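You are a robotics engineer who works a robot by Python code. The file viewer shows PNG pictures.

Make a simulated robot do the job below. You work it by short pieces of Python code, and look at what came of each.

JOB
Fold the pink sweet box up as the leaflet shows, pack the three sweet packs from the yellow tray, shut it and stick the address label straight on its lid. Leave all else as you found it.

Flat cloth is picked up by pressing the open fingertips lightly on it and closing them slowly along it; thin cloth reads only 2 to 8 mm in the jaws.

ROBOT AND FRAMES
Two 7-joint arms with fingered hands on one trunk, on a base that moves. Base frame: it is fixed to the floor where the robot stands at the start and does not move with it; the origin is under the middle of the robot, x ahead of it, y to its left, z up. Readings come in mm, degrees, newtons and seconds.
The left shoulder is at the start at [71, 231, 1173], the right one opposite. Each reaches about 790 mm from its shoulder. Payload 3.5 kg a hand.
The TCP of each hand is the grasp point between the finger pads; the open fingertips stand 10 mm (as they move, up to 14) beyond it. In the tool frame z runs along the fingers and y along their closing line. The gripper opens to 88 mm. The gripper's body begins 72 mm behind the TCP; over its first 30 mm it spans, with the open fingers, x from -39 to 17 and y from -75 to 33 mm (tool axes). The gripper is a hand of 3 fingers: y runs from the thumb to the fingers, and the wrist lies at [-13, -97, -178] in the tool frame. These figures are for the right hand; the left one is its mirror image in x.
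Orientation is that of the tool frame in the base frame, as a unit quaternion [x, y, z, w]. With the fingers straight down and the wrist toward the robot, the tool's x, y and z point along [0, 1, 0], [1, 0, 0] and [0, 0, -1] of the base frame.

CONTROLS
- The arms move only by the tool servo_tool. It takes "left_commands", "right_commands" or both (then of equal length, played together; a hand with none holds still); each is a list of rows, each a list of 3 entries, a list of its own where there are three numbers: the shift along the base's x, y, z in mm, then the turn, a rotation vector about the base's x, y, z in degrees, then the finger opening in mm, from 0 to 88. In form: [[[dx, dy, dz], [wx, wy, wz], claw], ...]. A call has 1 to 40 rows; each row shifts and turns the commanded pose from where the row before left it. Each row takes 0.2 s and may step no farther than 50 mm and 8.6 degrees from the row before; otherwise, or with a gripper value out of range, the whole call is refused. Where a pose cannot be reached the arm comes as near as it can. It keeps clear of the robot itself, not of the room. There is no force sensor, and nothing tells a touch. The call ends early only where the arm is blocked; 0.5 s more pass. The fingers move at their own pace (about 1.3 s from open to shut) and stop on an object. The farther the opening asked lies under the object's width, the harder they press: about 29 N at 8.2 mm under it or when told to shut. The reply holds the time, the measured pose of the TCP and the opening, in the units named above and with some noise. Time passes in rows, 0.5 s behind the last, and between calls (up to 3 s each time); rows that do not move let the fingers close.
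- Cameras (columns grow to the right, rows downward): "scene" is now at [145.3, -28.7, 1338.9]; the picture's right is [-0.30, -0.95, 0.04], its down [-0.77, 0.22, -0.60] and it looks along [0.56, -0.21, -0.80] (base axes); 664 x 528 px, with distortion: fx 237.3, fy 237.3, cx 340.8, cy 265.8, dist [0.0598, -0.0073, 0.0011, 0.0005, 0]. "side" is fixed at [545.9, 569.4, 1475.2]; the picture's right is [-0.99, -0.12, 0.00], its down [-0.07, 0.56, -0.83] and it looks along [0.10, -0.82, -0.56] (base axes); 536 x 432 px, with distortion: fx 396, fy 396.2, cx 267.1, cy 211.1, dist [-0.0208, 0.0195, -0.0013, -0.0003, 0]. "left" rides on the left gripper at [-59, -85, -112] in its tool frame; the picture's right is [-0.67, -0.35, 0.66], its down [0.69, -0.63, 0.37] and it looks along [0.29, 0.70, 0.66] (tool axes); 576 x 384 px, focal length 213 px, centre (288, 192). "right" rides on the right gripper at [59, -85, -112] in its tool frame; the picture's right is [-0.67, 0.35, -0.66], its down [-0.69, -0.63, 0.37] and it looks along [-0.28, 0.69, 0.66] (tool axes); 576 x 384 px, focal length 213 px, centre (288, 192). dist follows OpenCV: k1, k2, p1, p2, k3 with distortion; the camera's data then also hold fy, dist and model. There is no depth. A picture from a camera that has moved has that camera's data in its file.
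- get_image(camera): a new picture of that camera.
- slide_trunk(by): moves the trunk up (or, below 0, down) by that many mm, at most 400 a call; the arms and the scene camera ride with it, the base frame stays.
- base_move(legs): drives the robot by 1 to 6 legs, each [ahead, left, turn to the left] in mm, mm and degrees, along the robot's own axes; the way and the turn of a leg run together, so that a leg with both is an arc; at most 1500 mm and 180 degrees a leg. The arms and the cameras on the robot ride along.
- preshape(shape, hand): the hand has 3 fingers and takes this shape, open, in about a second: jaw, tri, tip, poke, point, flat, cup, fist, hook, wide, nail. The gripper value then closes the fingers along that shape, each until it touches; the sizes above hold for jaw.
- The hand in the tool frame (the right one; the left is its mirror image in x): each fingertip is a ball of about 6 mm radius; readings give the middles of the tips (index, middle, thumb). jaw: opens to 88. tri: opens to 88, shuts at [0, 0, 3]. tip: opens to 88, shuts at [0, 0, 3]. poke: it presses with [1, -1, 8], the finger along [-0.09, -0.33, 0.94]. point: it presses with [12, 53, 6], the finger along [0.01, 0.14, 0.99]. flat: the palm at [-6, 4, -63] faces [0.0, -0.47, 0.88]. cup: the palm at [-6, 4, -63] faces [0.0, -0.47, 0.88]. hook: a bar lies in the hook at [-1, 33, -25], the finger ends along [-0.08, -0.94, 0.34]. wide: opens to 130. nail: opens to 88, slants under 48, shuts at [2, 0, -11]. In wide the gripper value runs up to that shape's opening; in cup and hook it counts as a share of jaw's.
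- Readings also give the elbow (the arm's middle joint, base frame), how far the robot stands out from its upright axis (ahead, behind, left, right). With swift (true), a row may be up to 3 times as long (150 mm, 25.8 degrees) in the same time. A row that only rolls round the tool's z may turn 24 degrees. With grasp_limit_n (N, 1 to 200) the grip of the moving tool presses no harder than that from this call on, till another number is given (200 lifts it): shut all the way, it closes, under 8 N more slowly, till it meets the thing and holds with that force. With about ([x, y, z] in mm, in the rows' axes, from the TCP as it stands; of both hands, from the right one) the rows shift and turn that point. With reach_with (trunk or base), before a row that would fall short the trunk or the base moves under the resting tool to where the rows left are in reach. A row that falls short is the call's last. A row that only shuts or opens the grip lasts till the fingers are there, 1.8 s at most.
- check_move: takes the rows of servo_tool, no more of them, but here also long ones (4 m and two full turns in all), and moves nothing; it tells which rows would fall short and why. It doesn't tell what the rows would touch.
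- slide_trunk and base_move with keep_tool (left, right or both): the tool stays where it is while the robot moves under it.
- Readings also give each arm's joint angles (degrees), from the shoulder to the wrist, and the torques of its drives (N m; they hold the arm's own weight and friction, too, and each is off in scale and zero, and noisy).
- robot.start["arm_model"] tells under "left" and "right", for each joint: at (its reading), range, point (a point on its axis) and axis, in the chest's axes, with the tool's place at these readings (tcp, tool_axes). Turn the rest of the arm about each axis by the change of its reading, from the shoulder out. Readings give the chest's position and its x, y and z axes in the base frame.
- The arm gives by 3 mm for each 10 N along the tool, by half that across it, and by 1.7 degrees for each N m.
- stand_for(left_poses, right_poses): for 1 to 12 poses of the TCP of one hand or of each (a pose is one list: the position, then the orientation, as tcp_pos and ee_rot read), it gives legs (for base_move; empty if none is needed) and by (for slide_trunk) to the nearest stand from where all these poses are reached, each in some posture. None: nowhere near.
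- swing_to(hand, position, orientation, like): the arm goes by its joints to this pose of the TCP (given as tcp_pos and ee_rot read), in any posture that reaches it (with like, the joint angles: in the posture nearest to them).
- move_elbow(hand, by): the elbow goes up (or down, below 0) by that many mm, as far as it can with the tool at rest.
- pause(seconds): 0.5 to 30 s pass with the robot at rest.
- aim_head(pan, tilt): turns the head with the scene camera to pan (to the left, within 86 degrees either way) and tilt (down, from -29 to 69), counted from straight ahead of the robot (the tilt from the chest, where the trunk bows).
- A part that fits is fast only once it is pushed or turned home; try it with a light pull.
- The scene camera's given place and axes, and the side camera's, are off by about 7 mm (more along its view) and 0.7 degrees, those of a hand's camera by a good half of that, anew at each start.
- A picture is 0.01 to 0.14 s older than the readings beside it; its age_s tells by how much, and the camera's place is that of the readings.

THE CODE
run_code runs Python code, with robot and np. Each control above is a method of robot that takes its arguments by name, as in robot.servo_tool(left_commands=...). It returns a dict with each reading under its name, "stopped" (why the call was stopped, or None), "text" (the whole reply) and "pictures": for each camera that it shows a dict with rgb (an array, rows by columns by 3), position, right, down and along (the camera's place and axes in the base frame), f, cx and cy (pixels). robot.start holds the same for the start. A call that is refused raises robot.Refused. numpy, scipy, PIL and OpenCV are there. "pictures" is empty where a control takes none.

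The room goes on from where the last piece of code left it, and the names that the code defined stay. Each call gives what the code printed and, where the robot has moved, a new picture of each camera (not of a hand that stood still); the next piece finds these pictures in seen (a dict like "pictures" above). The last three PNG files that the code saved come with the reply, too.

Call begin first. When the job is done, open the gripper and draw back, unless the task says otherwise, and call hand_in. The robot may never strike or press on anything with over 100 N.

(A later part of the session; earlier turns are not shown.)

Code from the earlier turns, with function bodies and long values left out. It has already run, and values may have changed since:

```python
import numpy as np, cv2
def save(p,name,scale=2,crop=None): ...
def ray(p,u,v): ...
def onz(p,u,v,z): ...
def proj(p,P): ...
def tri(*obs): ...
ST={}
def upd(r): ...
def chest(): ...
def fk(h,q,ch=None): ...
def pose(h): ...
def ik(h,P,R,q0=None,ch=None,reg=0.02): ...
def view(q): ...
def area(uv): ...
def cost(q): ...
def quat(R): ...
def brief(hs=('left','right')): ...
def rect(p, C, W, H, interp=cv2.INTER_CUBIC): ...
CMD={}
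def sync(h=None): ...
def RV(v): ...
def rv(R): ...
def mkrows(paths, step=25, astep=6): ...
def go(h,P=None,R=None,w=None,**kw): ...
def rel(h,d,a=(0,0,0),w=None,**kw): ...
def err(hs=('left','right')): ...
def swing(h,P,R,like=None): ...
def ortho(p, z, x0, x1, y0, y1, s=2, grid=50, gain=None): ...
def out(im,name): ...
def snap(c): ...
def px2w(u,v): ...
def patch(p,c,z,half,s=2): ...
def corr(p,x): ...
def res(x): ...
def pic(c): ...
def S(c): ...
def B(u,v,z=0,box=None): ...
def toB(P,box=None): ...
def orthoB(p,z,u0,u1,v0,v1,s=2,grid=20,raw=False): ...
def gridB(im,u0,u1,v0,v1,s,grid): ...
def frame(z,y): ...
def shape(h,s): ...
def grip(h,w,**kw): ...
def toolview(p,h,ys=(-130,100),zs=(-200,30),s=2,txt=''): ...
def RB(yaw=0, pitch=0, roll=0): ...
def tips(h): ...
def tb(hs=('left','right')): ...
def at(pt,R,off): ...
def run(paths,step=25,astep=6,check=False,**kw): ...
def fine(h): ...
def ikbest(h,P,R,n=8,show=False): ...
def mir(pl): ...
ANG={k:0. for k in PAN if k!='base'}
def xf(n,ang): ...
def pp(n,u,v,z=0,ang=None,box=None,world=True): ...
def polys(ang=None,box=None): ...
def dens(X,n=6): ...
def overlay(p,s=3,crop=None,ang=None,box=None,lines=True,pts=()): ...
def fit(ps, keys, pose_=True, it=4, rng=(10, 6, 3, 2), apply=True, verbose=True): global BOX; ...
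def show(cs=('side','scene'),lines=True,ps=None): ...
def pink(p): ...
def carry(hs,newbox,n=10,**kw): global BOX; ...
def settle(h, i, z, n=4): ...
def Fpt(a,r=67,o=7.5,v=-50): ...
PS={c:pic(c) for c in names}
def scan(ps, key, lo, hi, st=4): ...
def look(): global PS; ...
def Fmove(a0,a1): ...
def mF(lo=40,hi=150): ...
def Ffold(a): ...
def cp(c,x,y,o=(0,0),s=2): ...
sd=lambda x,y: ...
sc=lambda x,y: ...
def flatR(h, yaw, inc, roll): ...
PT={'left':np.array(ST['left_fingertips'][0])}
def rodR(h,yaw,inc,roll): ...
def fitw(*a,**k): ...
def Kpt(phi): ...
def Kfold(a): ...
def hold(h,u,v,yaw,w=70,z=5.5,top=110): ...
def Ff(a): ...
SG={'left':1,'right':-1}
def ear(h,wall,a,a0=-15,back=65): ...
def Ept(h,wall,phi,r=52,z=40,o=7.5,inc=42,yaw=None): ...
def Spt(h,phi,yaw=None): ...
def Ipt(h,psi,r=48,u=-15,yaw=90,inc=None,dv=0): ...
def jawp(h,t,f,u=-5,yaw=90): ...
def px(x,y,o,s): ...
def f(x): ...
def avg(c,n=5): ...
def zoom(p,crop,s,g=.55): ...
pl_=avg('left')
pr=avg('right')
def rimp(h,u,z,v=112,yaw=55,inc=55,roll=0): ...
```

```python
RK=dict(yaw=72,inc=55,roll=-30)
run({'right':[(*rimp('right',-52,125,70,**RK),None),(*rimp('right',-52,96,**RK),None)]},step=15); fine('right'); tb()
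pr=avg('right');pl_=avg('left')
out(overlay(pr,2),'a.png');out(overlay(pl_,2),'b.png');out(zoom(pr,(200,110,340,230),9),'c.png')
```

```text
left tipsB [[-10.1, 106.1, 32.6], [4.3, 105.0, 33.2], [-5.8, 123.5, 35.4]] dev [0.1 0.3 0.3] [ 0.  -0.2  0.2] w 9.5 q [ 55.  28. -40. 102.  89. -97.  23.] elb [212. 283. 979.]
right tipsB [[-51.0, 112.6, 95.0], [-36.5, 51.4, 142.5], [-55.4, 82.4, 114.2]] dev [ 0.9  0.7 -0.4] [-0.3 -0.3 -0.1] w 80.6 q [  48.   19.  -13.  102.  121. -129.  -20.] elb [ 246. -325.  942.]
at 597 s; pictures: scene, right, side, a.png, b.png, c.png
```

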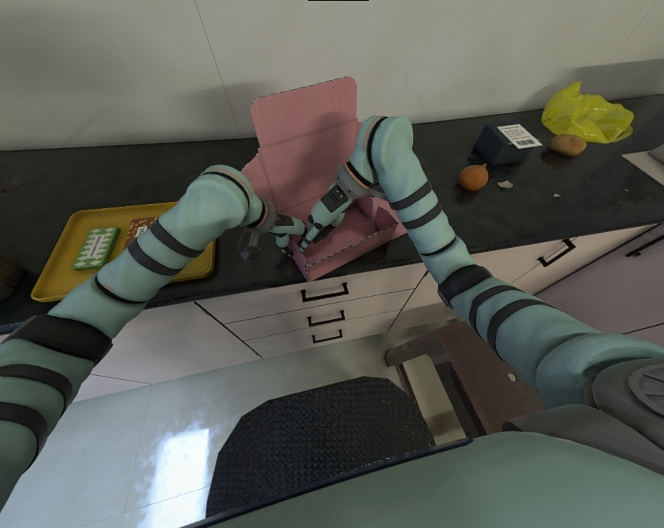

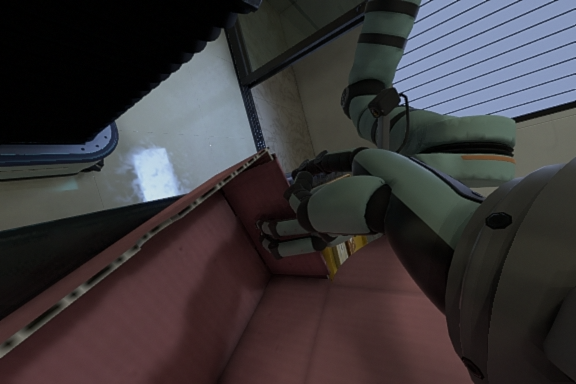

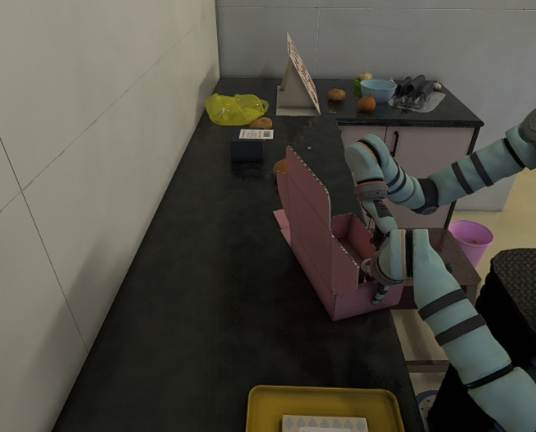

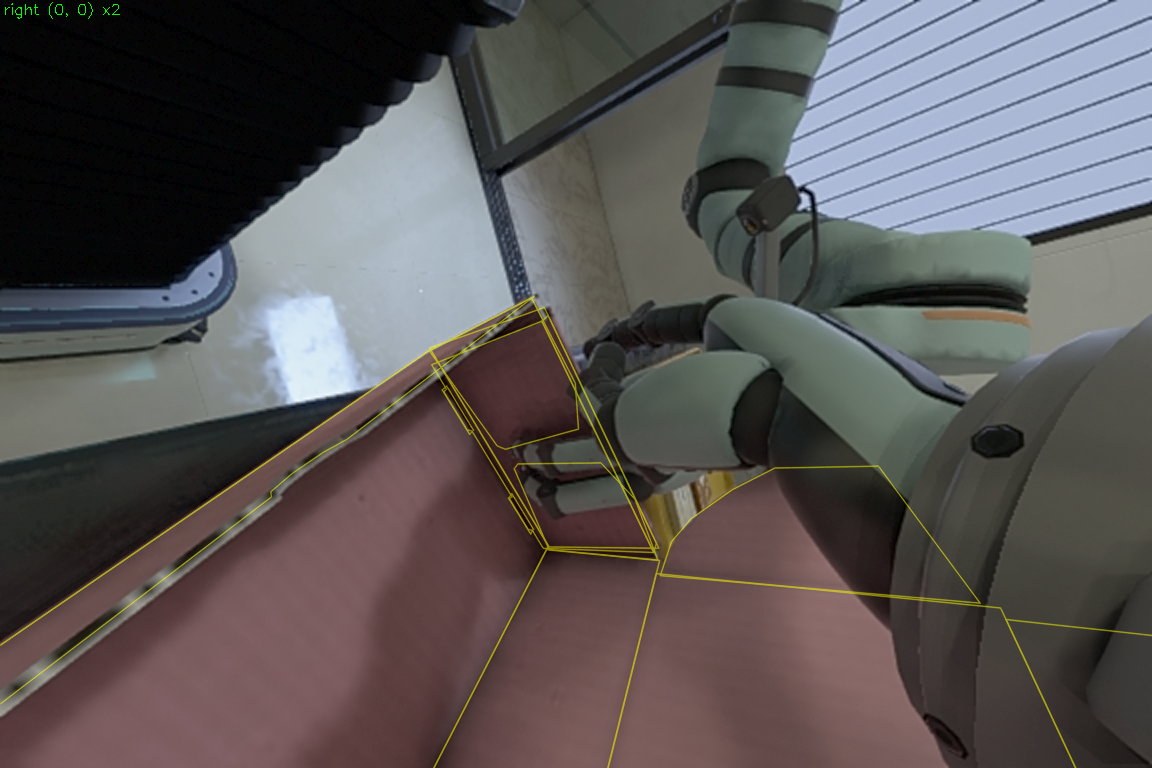

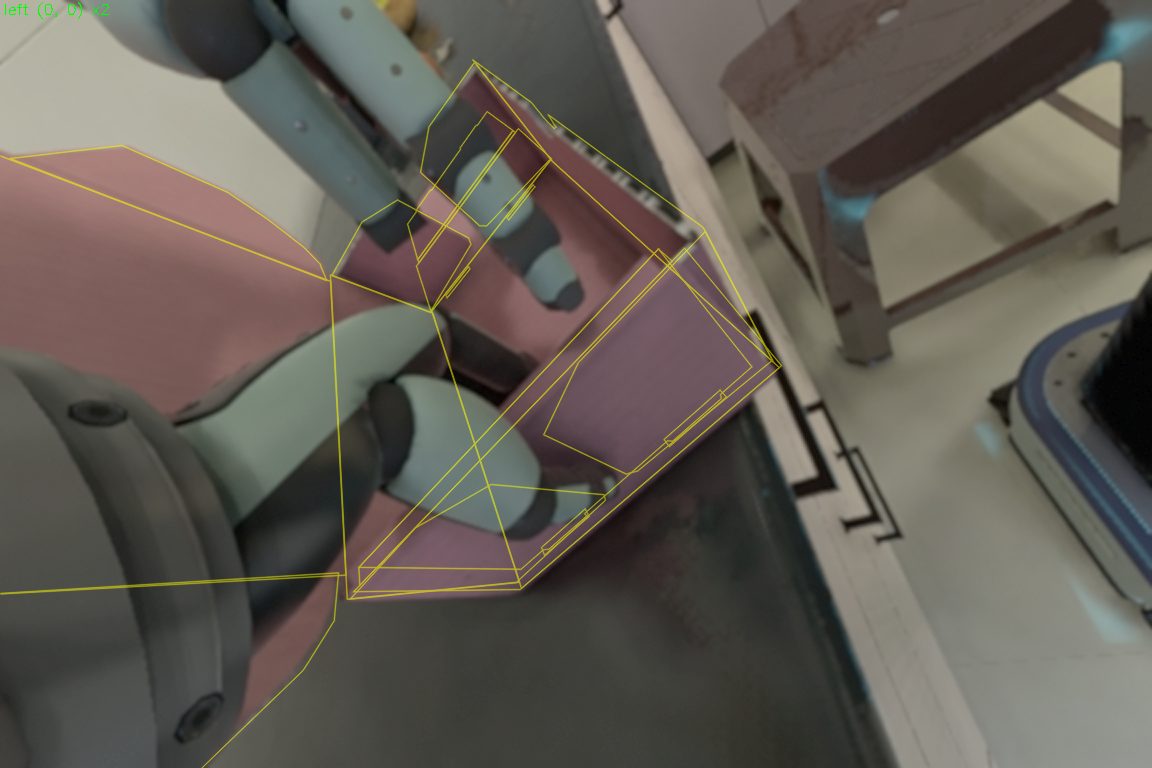

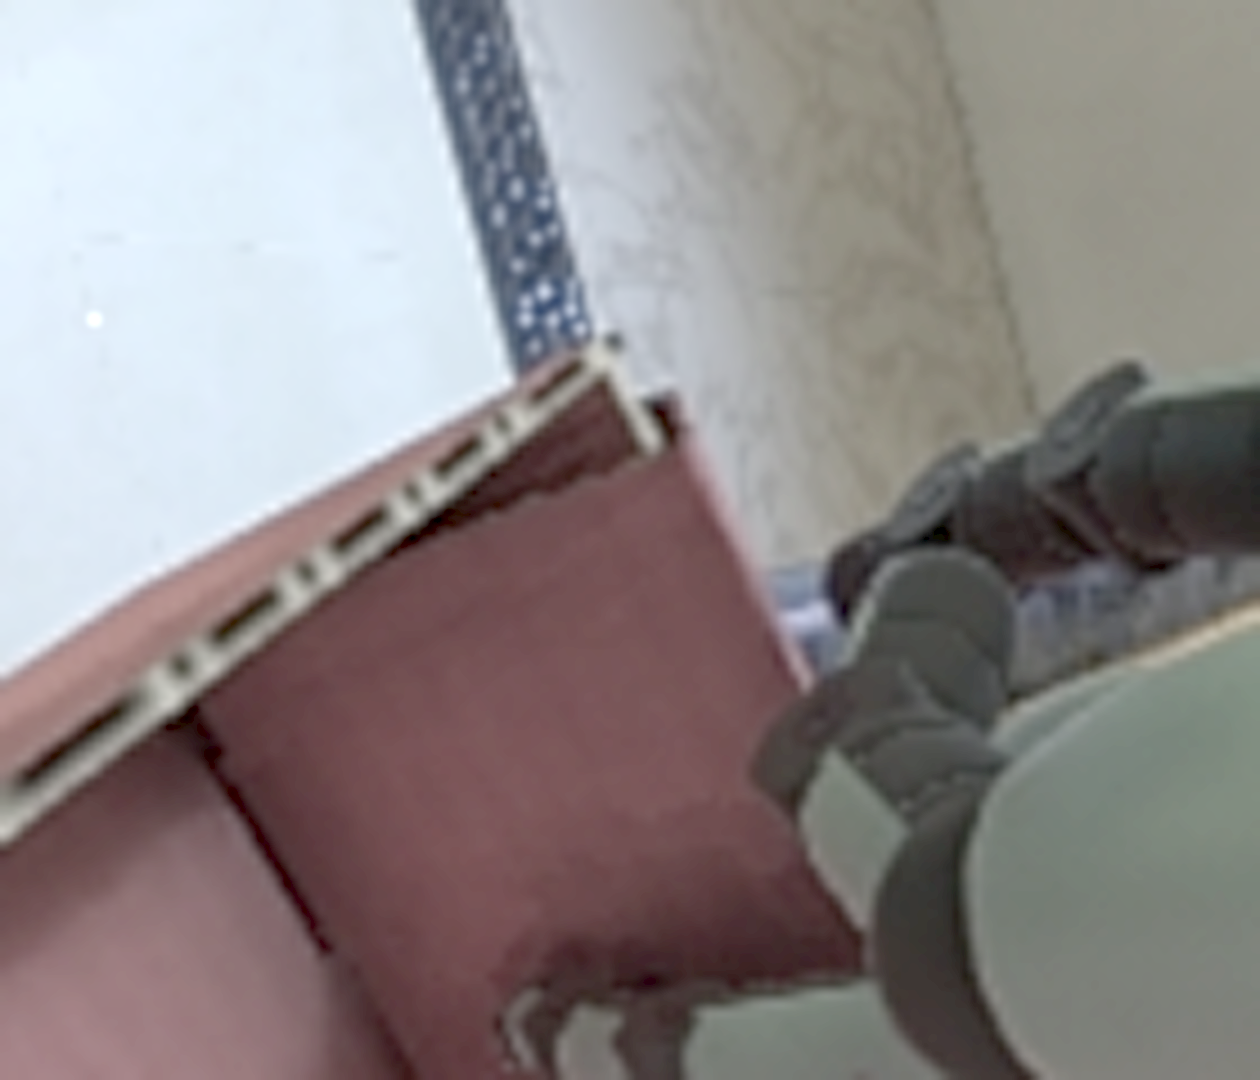

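```python
Z=[]
off=CMD['right'][0]-rimp('right',-52,96,**RK)[0]
for z in (88,85,82):
    P,R=rimp('right',-52,z,111.5,**RK);go('right',P+off,R,step=2);tb();Z.append(avg('right'))
for k,z in enumerate(Z): out(zoom(z,(200,130,340,290),7),'abc'[k]+'.png')
```

```text
left tipsB [[-10.1, 106.1, 32.7], [4.3, 105.0, 33.3], [-5.8, 123.5, 35.5]] dev [0.1 0.3 0.4] [ 0.  -0.2  0.2] w 9.5 q [ 55.  28. -40. 102.  89. -97.  23.] elb [212. 283. 979.]
right tipsB [[-51.1, 111.0, 86.6], [-36.5, 49.8, 134.1], [-55.4, 80.8, 105.9]] dev [ 0.8 -0.4 -0.8] [-0.4 -0.1 -0.1] w 80.6 q [  47.   19.  -13.  102.  120. -129.  -22.] elb [ 240. -329.  939.]
left tipsB [[-10.3, 106.2, 32.6], [4.2, 105.1, 33.2], [-5.7, 124.7, 35.4]] dev [-0.1  0.4  0.3] [ 0.  -0.2  0.2] w 9.5 q [ 55.  28. -40. 102.  89. -97.  23.] elb [212. 283. 979.]
right tipsB [[-50.9, 111.3, 85.0], [-37.3, 48.9, 131.3], [-56.2, 80.2, 103.4]] dev [ 0.1 -0.8 -0.5] [ 0.2  0.  -0. ] w 0.0 q [  47.   18.  -12.  101.  120. -129.  -22.] elb [ 238. -329.  939.]
left tipsB [[-10.3, 105.8, 32.6], [4.1, 104.7, 33.2], [-6.5, 123.0, 35.8]] dev [-0.2 -0.   0.3] [ 0.  -0.2  0.2] w 9.4 q [ 55.  28. -40. 102.  89. -97.  23.] elb [212. 283. 979.]
right tipsB [[-50.6, 112.1, 84.7], [-37.5, 49.7, 130.0], [-56.5, 81.2, 102.2]] dev [-0.2  0.2  1.2] [ 0.4  0.2 -0.2] w 80.4 q [  47.   18.  -12.  101.  120. -129.  -22.] elb [ 242. -327.  936.]
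at 600 s; pictures: scene, right, side, a.png, b.png, c.png
```

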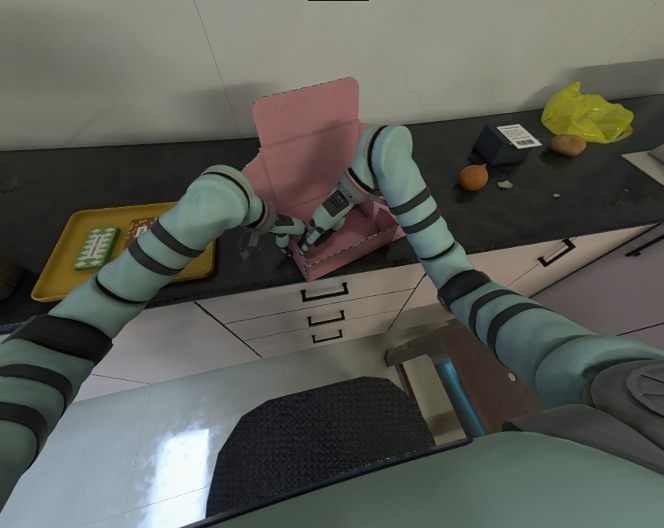

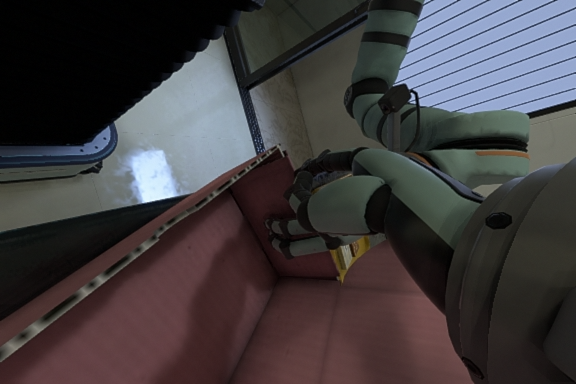

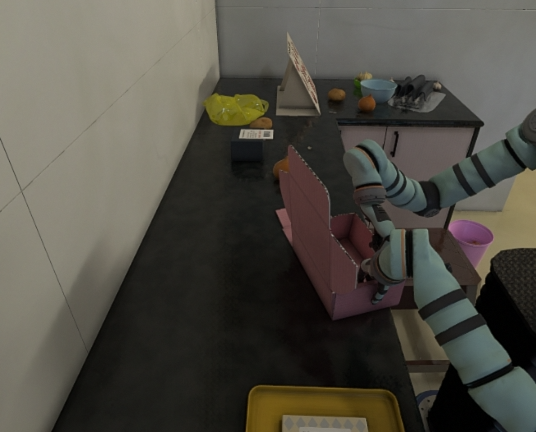

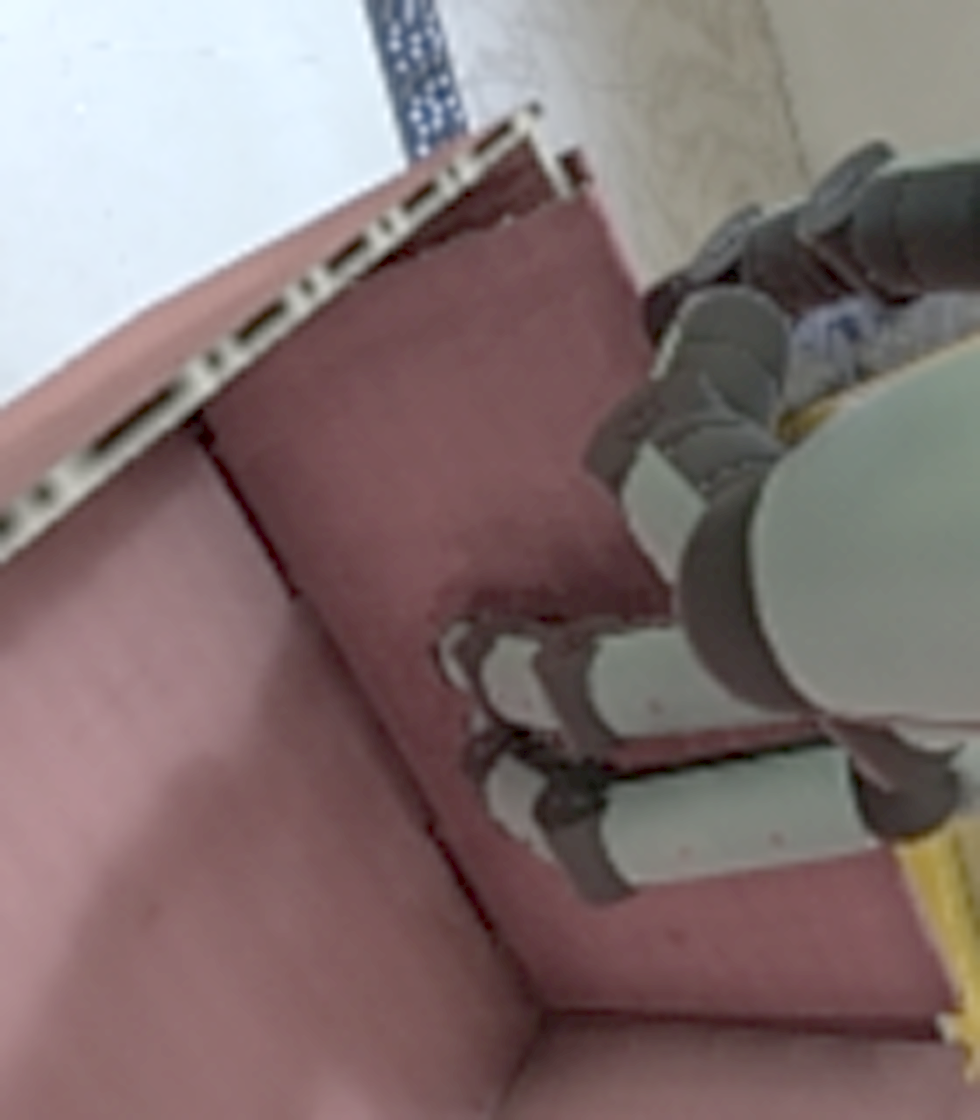

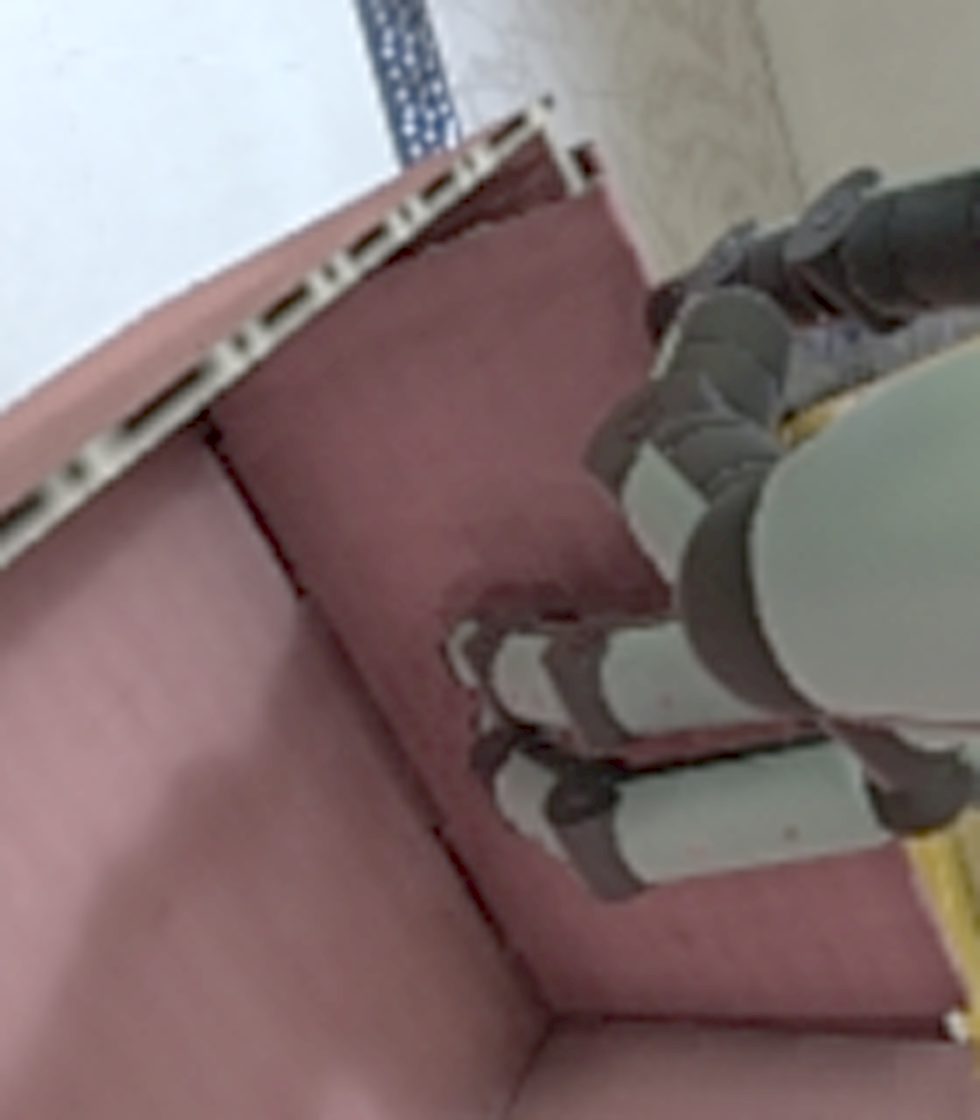

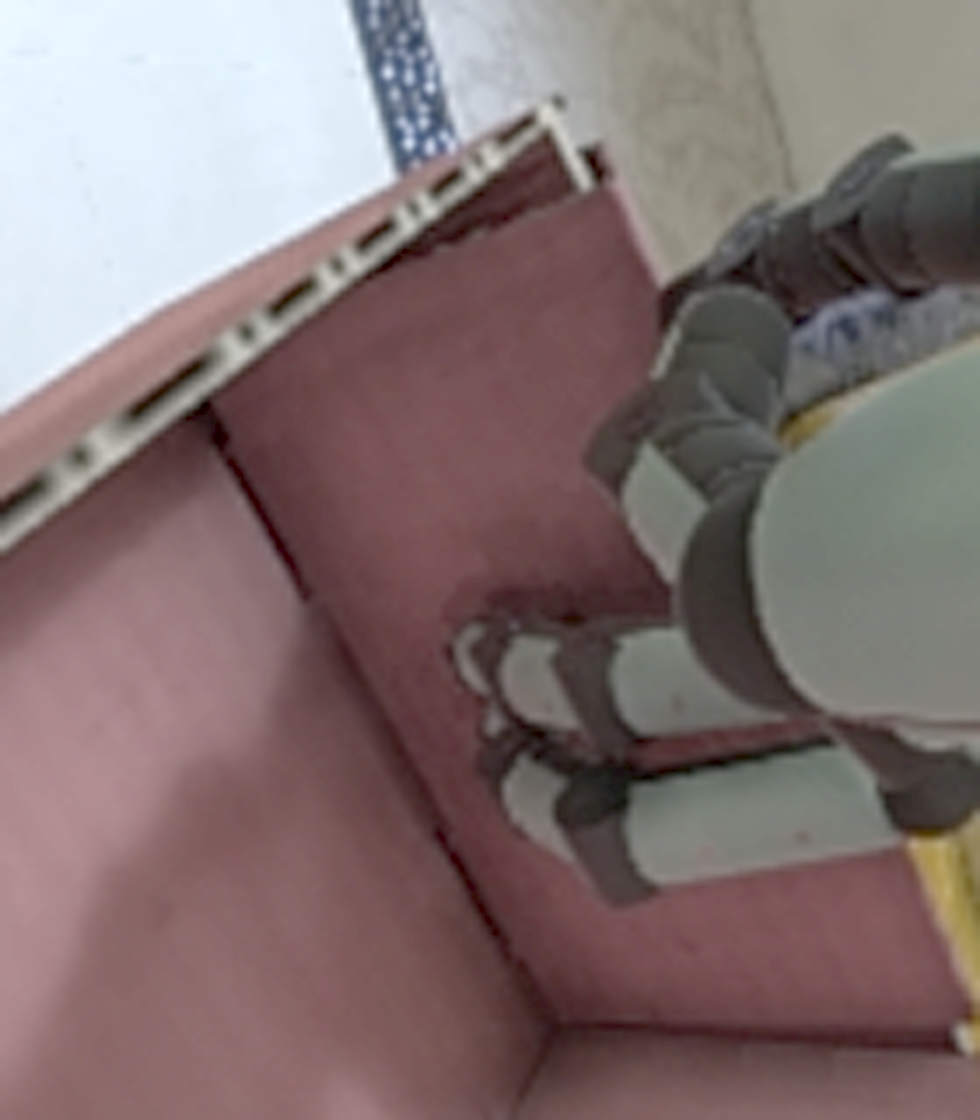

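```python
pl_=avg('left');ps=look()
out(zoom(pl_,(250,90,400,220),8),'a.png');out(overlay(pl_,8,crop=(250,90,400,220),pts=[tips('right')[0]]),'b.png');out(overlay(PS['side'],4),'c.png')
for h in ('left','right'): print(ST[h+'_joint torques'] if h+'_joint torques' in ST else [k for k in ST if 'torq' in k])
```

```text
[8.66, 2.03, 2.94, 3.38, 0.28, 0.19, 0.08]
[9.21, 2.11, 0.27, 2.13, -0.6, -0.5, -0.03]
at 600 s; pictures: a.png, b.png, c.png
```

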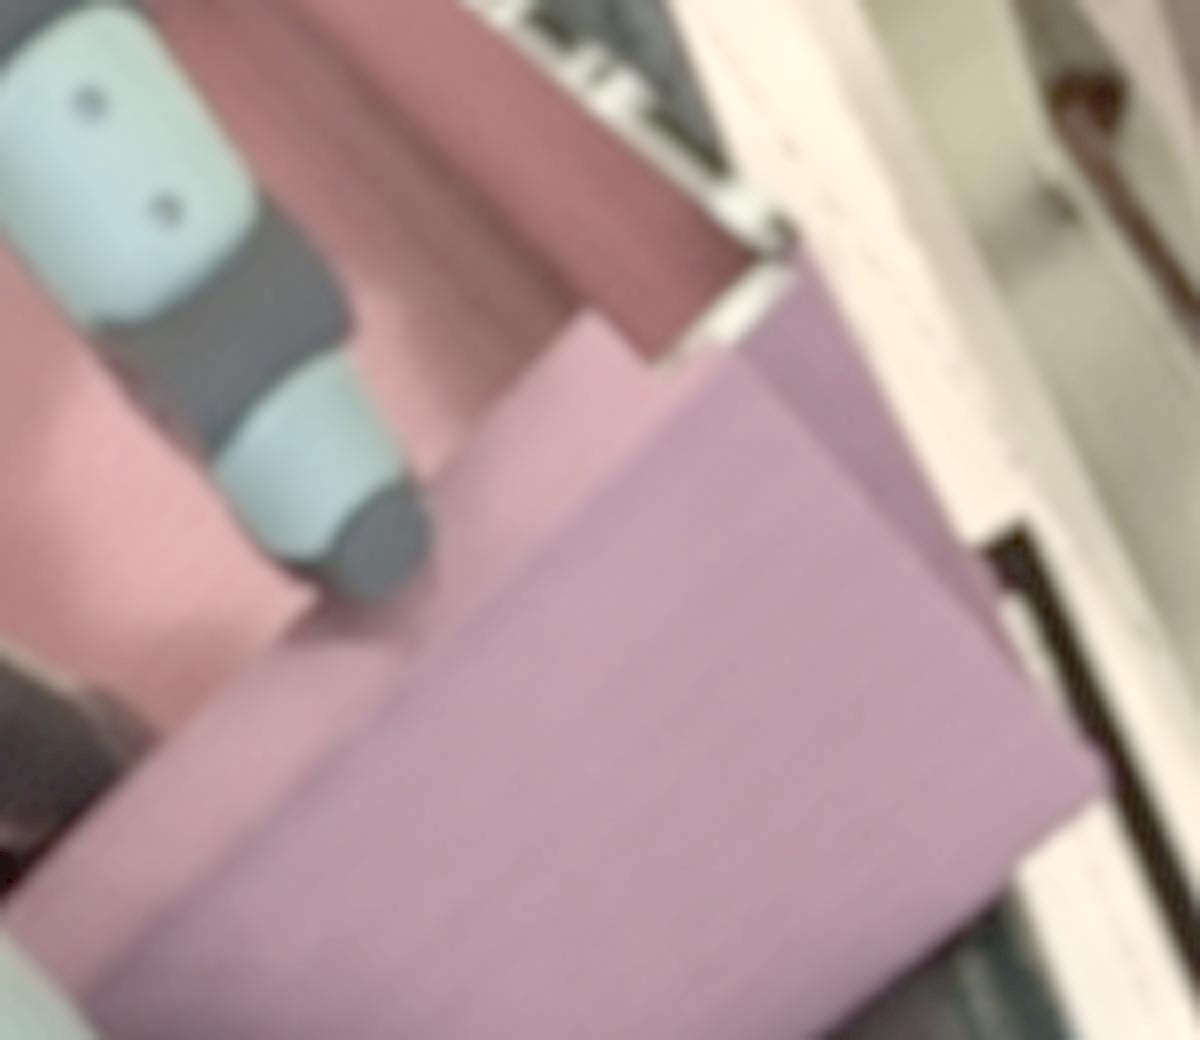

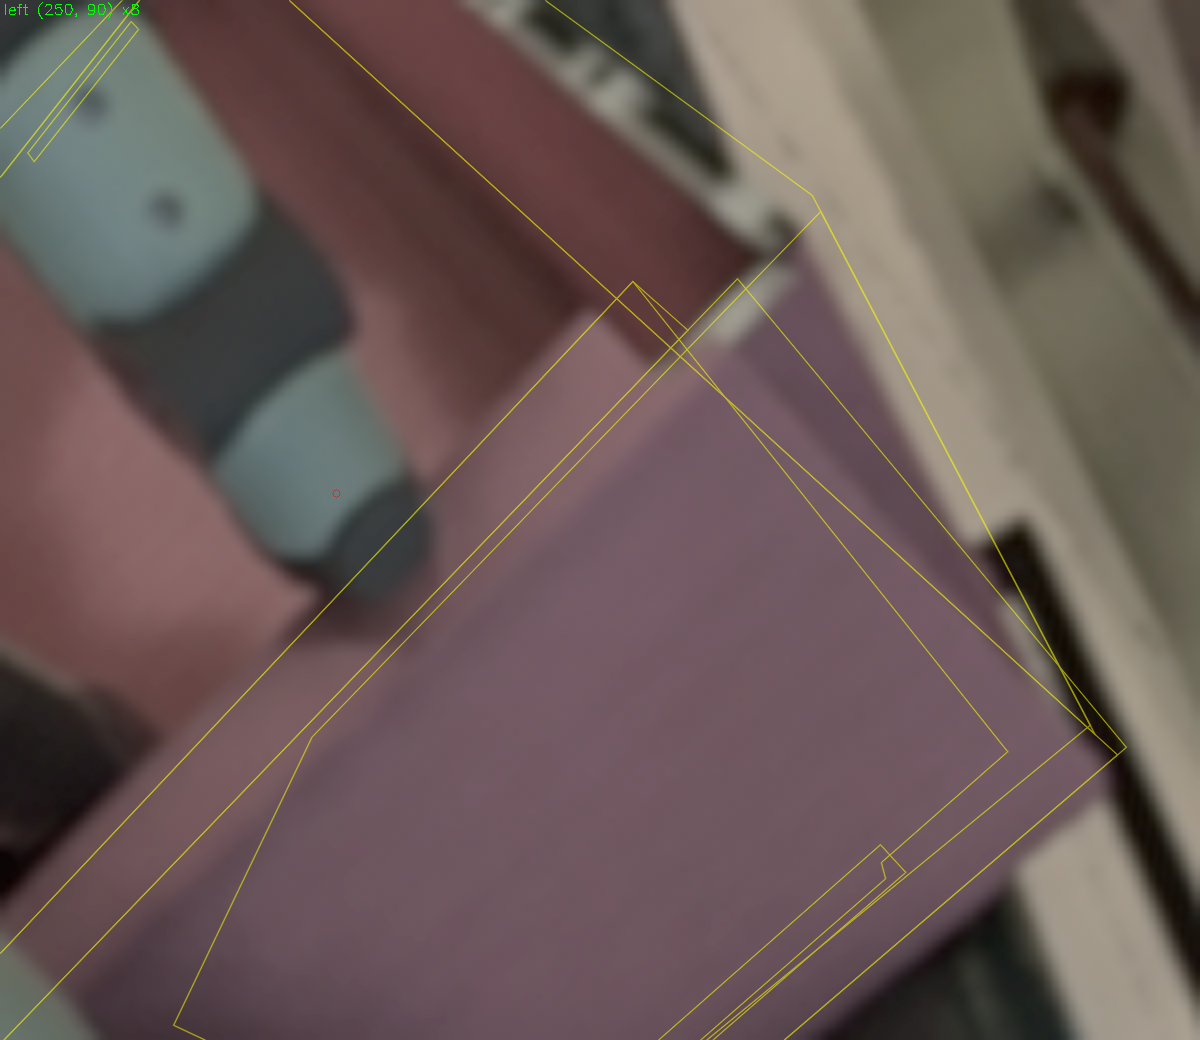

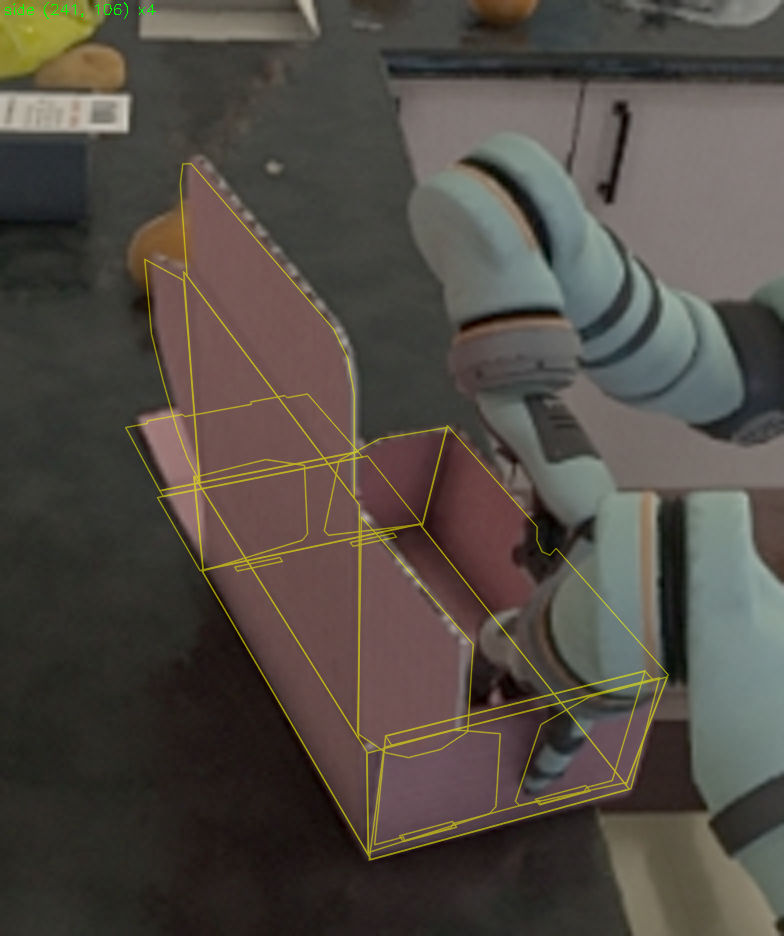

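```python
Z=[]
for w in (13,17,24):
    grip('left',w);upd(robot.pause(seconds=.5));tb();Z.append(avg('right'))
for k,z in enumerate(Z): out(zoom(z,(200,130,340,290),7),'abc'[k]+'.png')
```

```text
left tipsB [[-10.8, 103.8, 32.7], [2.3, 103.2, 31.7], [-8.3, 125.5, 35.8]] dev [-1.8  0.3  0.1] [ 0.  -0.2  0.2] w 12.2 q [ 55.  28. -40. 103.  89. -97.  23.] elb [215. 286. 976.]
right tipsB [[-50.8, 111.5, 85.4], [-37.0, 49.9, 131.6], [-55.9, 81.4, 103.9]] dev [0.3 0.5 2.8] [ 0.5  0.3 -0.2] w 0.0 q [  47.   18.  -12.  101.  120. -129.  -22.] elb [ 240. -326.  935.]
left tipsB [[-11.5, 102.7, 32.8], [2.6, 101.3, 30.9], [-7.8, 128.6, 35.7]] dev [-1.7  0.7  0.1] [ 0.  -0.2  0.2] w 16.7 q [ 55.  28. -40. 103.  89. -97.  23.] elb [215. 286. 976.]
right tipsB [[-51.8, 110.5, 86.0], [-36.8, 50.1, 131.4], [-55.8, 81.5, 103.6]] dev [0.4 0.6 2.6] [ 0.4  0.3 -0.2] w 80.7 q [  47.   18.  -12.  101.  120. -129.  -22.] elb [ 240. -326.  935.]
left tipsB [[-11.2, 97.7, 31.5], [2.6, 97.1, 32.7], [-7.3, 134.3, 35.8]] dev [-1.7  0.5  0.3] [ 0.  -0.2  0.2] w 23.0 q [ 55.  28. -40. 103.  89. -97.  23.] elb [215. 286. 976.]
right tipsB [[-50.0, 110.4, 86.1], [-36.7, 49.5, 131.7], [-55.7, 81.0, 104.0]] dev [0.5 0.1 2.9] [ 0.5  0.3 -0.2] w 0.0 q [  47.   18.  -12.  101.  120. -129.  -22.] elb [ 239. -327.  936.]
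at 604 s; pictures: scene, right, left, side, a.png, b.png, c.png
```

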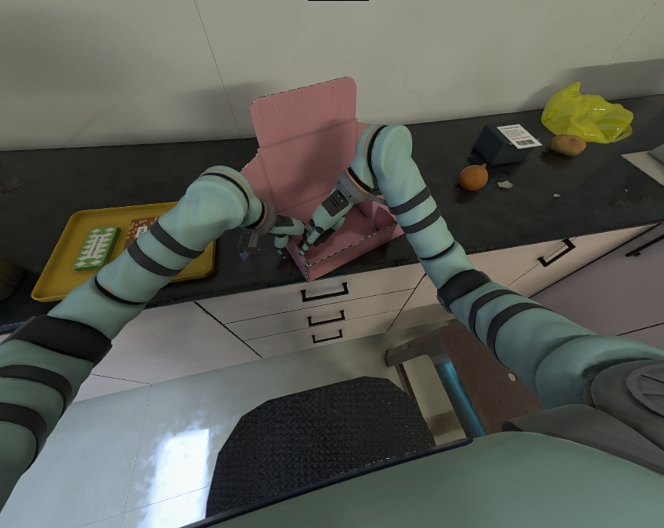

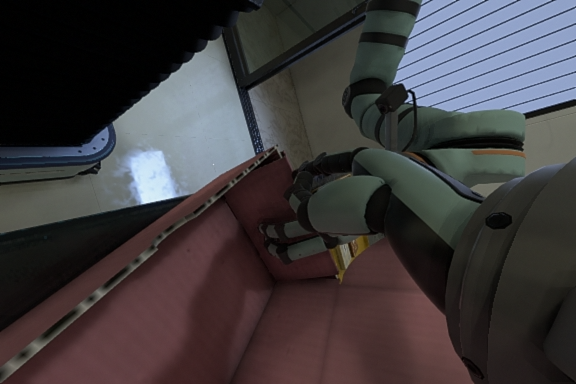

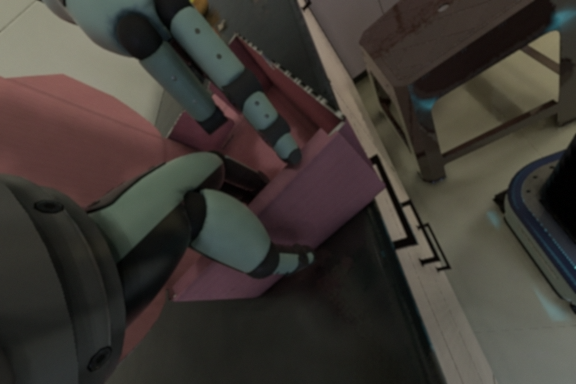

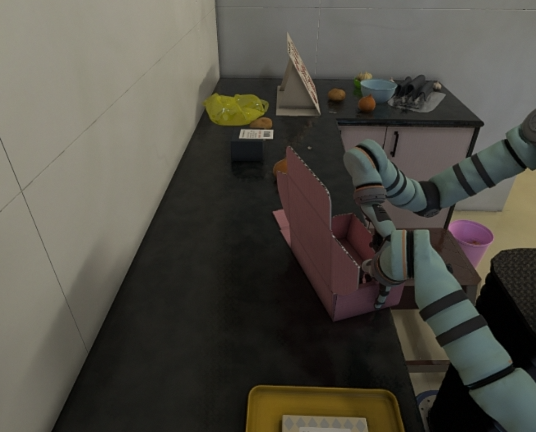

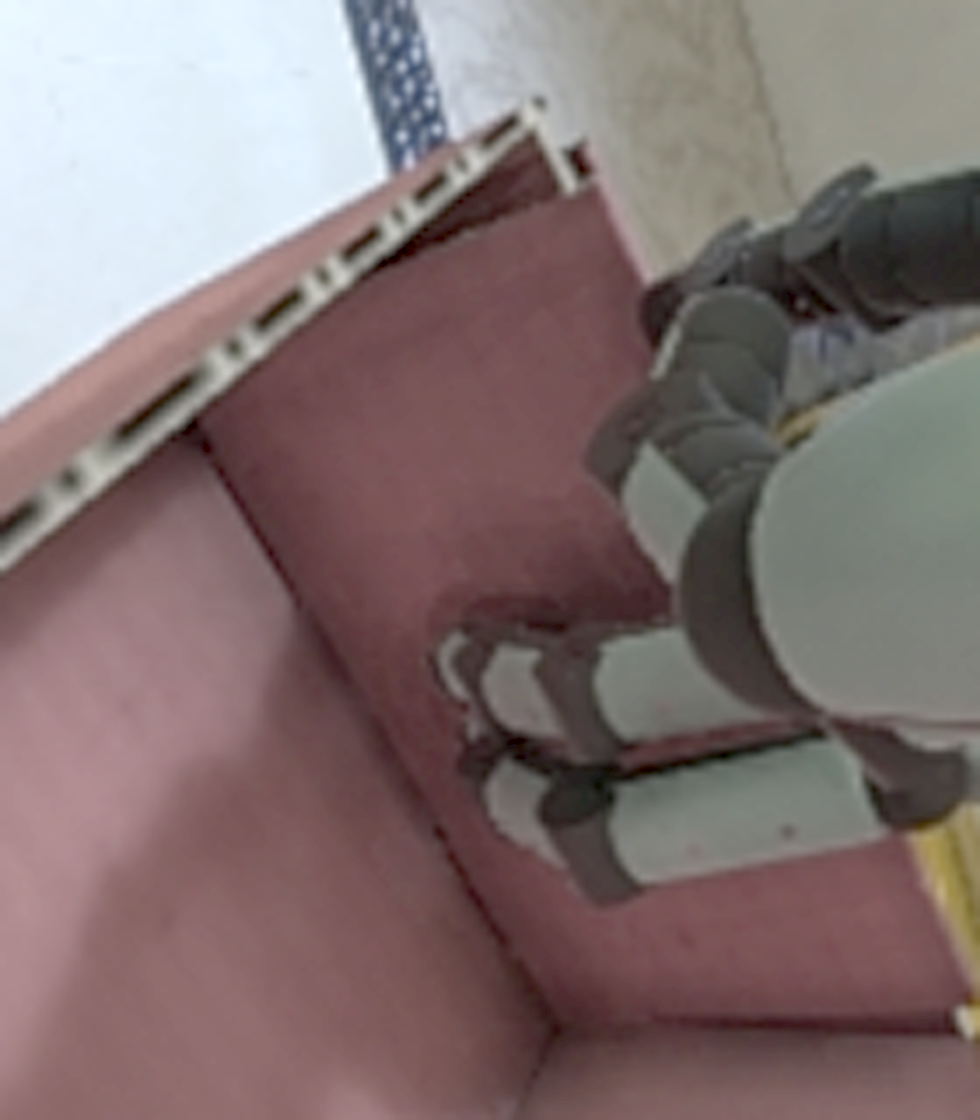

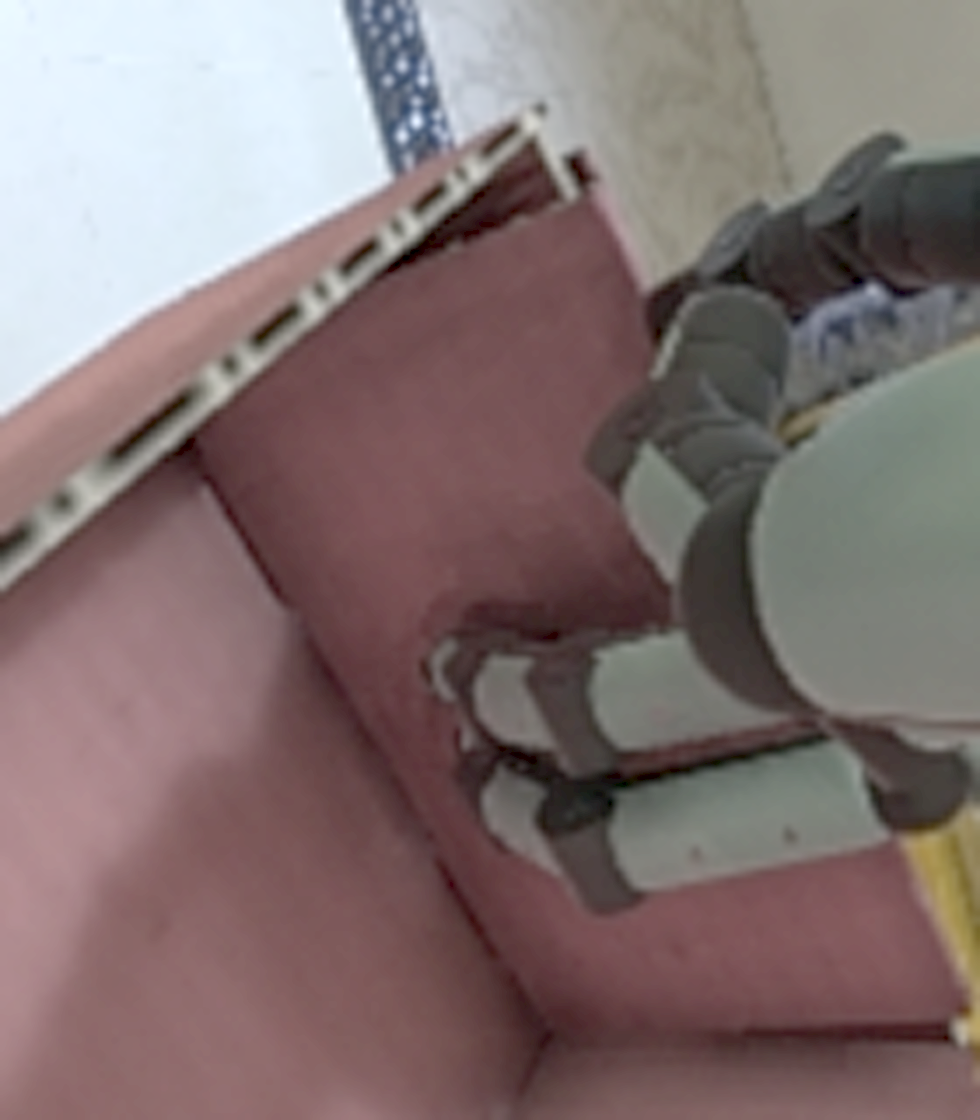

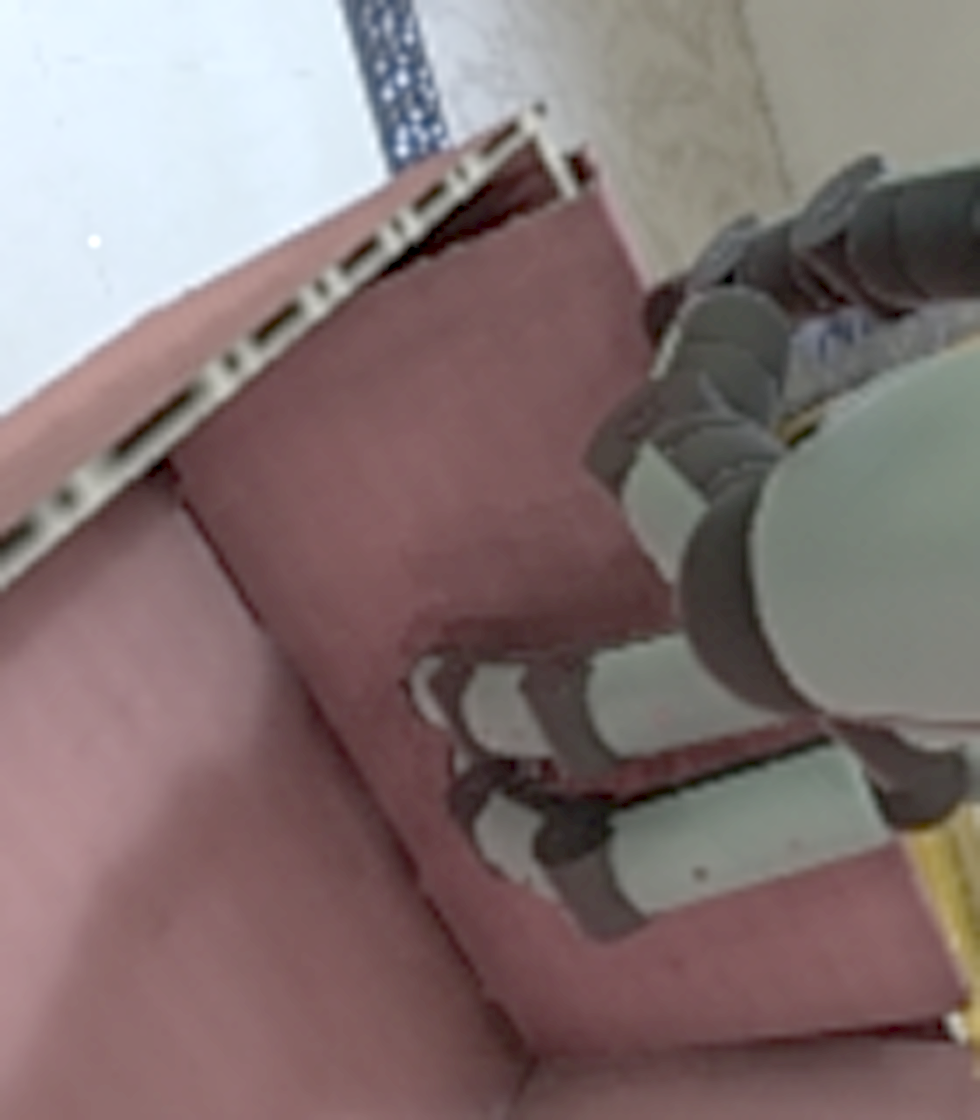

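```python
grip('left',16)
run({'right':[(*rimp('right',-52,100,111,**RK),None),(*rimp('right',-52,130,60,**RK),None),(B(-25,-60,160),RB(35,0),None)]},step=15)
shape('right','jaw')
run({'right':[(B(-5,-115,120),RB(0,0),50)]},step=20);fine('right')
ps=look();ANG.update(Sl=90,Rl=70,Il=105);fitw(ps,['F','K','fer','ker'],pose_=True);show(('side','scene','right'),ps=PS);tb()
```

```text
fit [ 456.4 -111.    25. ] {'F': np.float64(85.8), 'K': np.float64(83.6), 'fer': np.float64(88.3), 'ker': np.float64(-265.9)} n 622 med 0.51
left tipsB [[-12.1, 101.0, 32.4], [2.8, 100.5, 31.5], [-7.4, 126.2, 34.9]] dev [-1.5 -0.3  0.5] [ 0.  -0.2  0.2] w 12.1 q [ 55.  28. -40. 103.  89. -97.  24.] elb [214. 286. 981.]
right tipsB [[21.8, -112.1, 115.1], [23.3, -125.5, 115.8], [-39.1, -116.0, 116.1]] dev [-0.5  0.2 -0.7] [-0.1 -0.1 -0.1] w 50.0 q [  47.   40.  -12.  109.   83. -116.   56.] elb [ 240. -429.  983.]
at 613 s; pictures: scene, right, left, side, a.png, b.png, c.png
```

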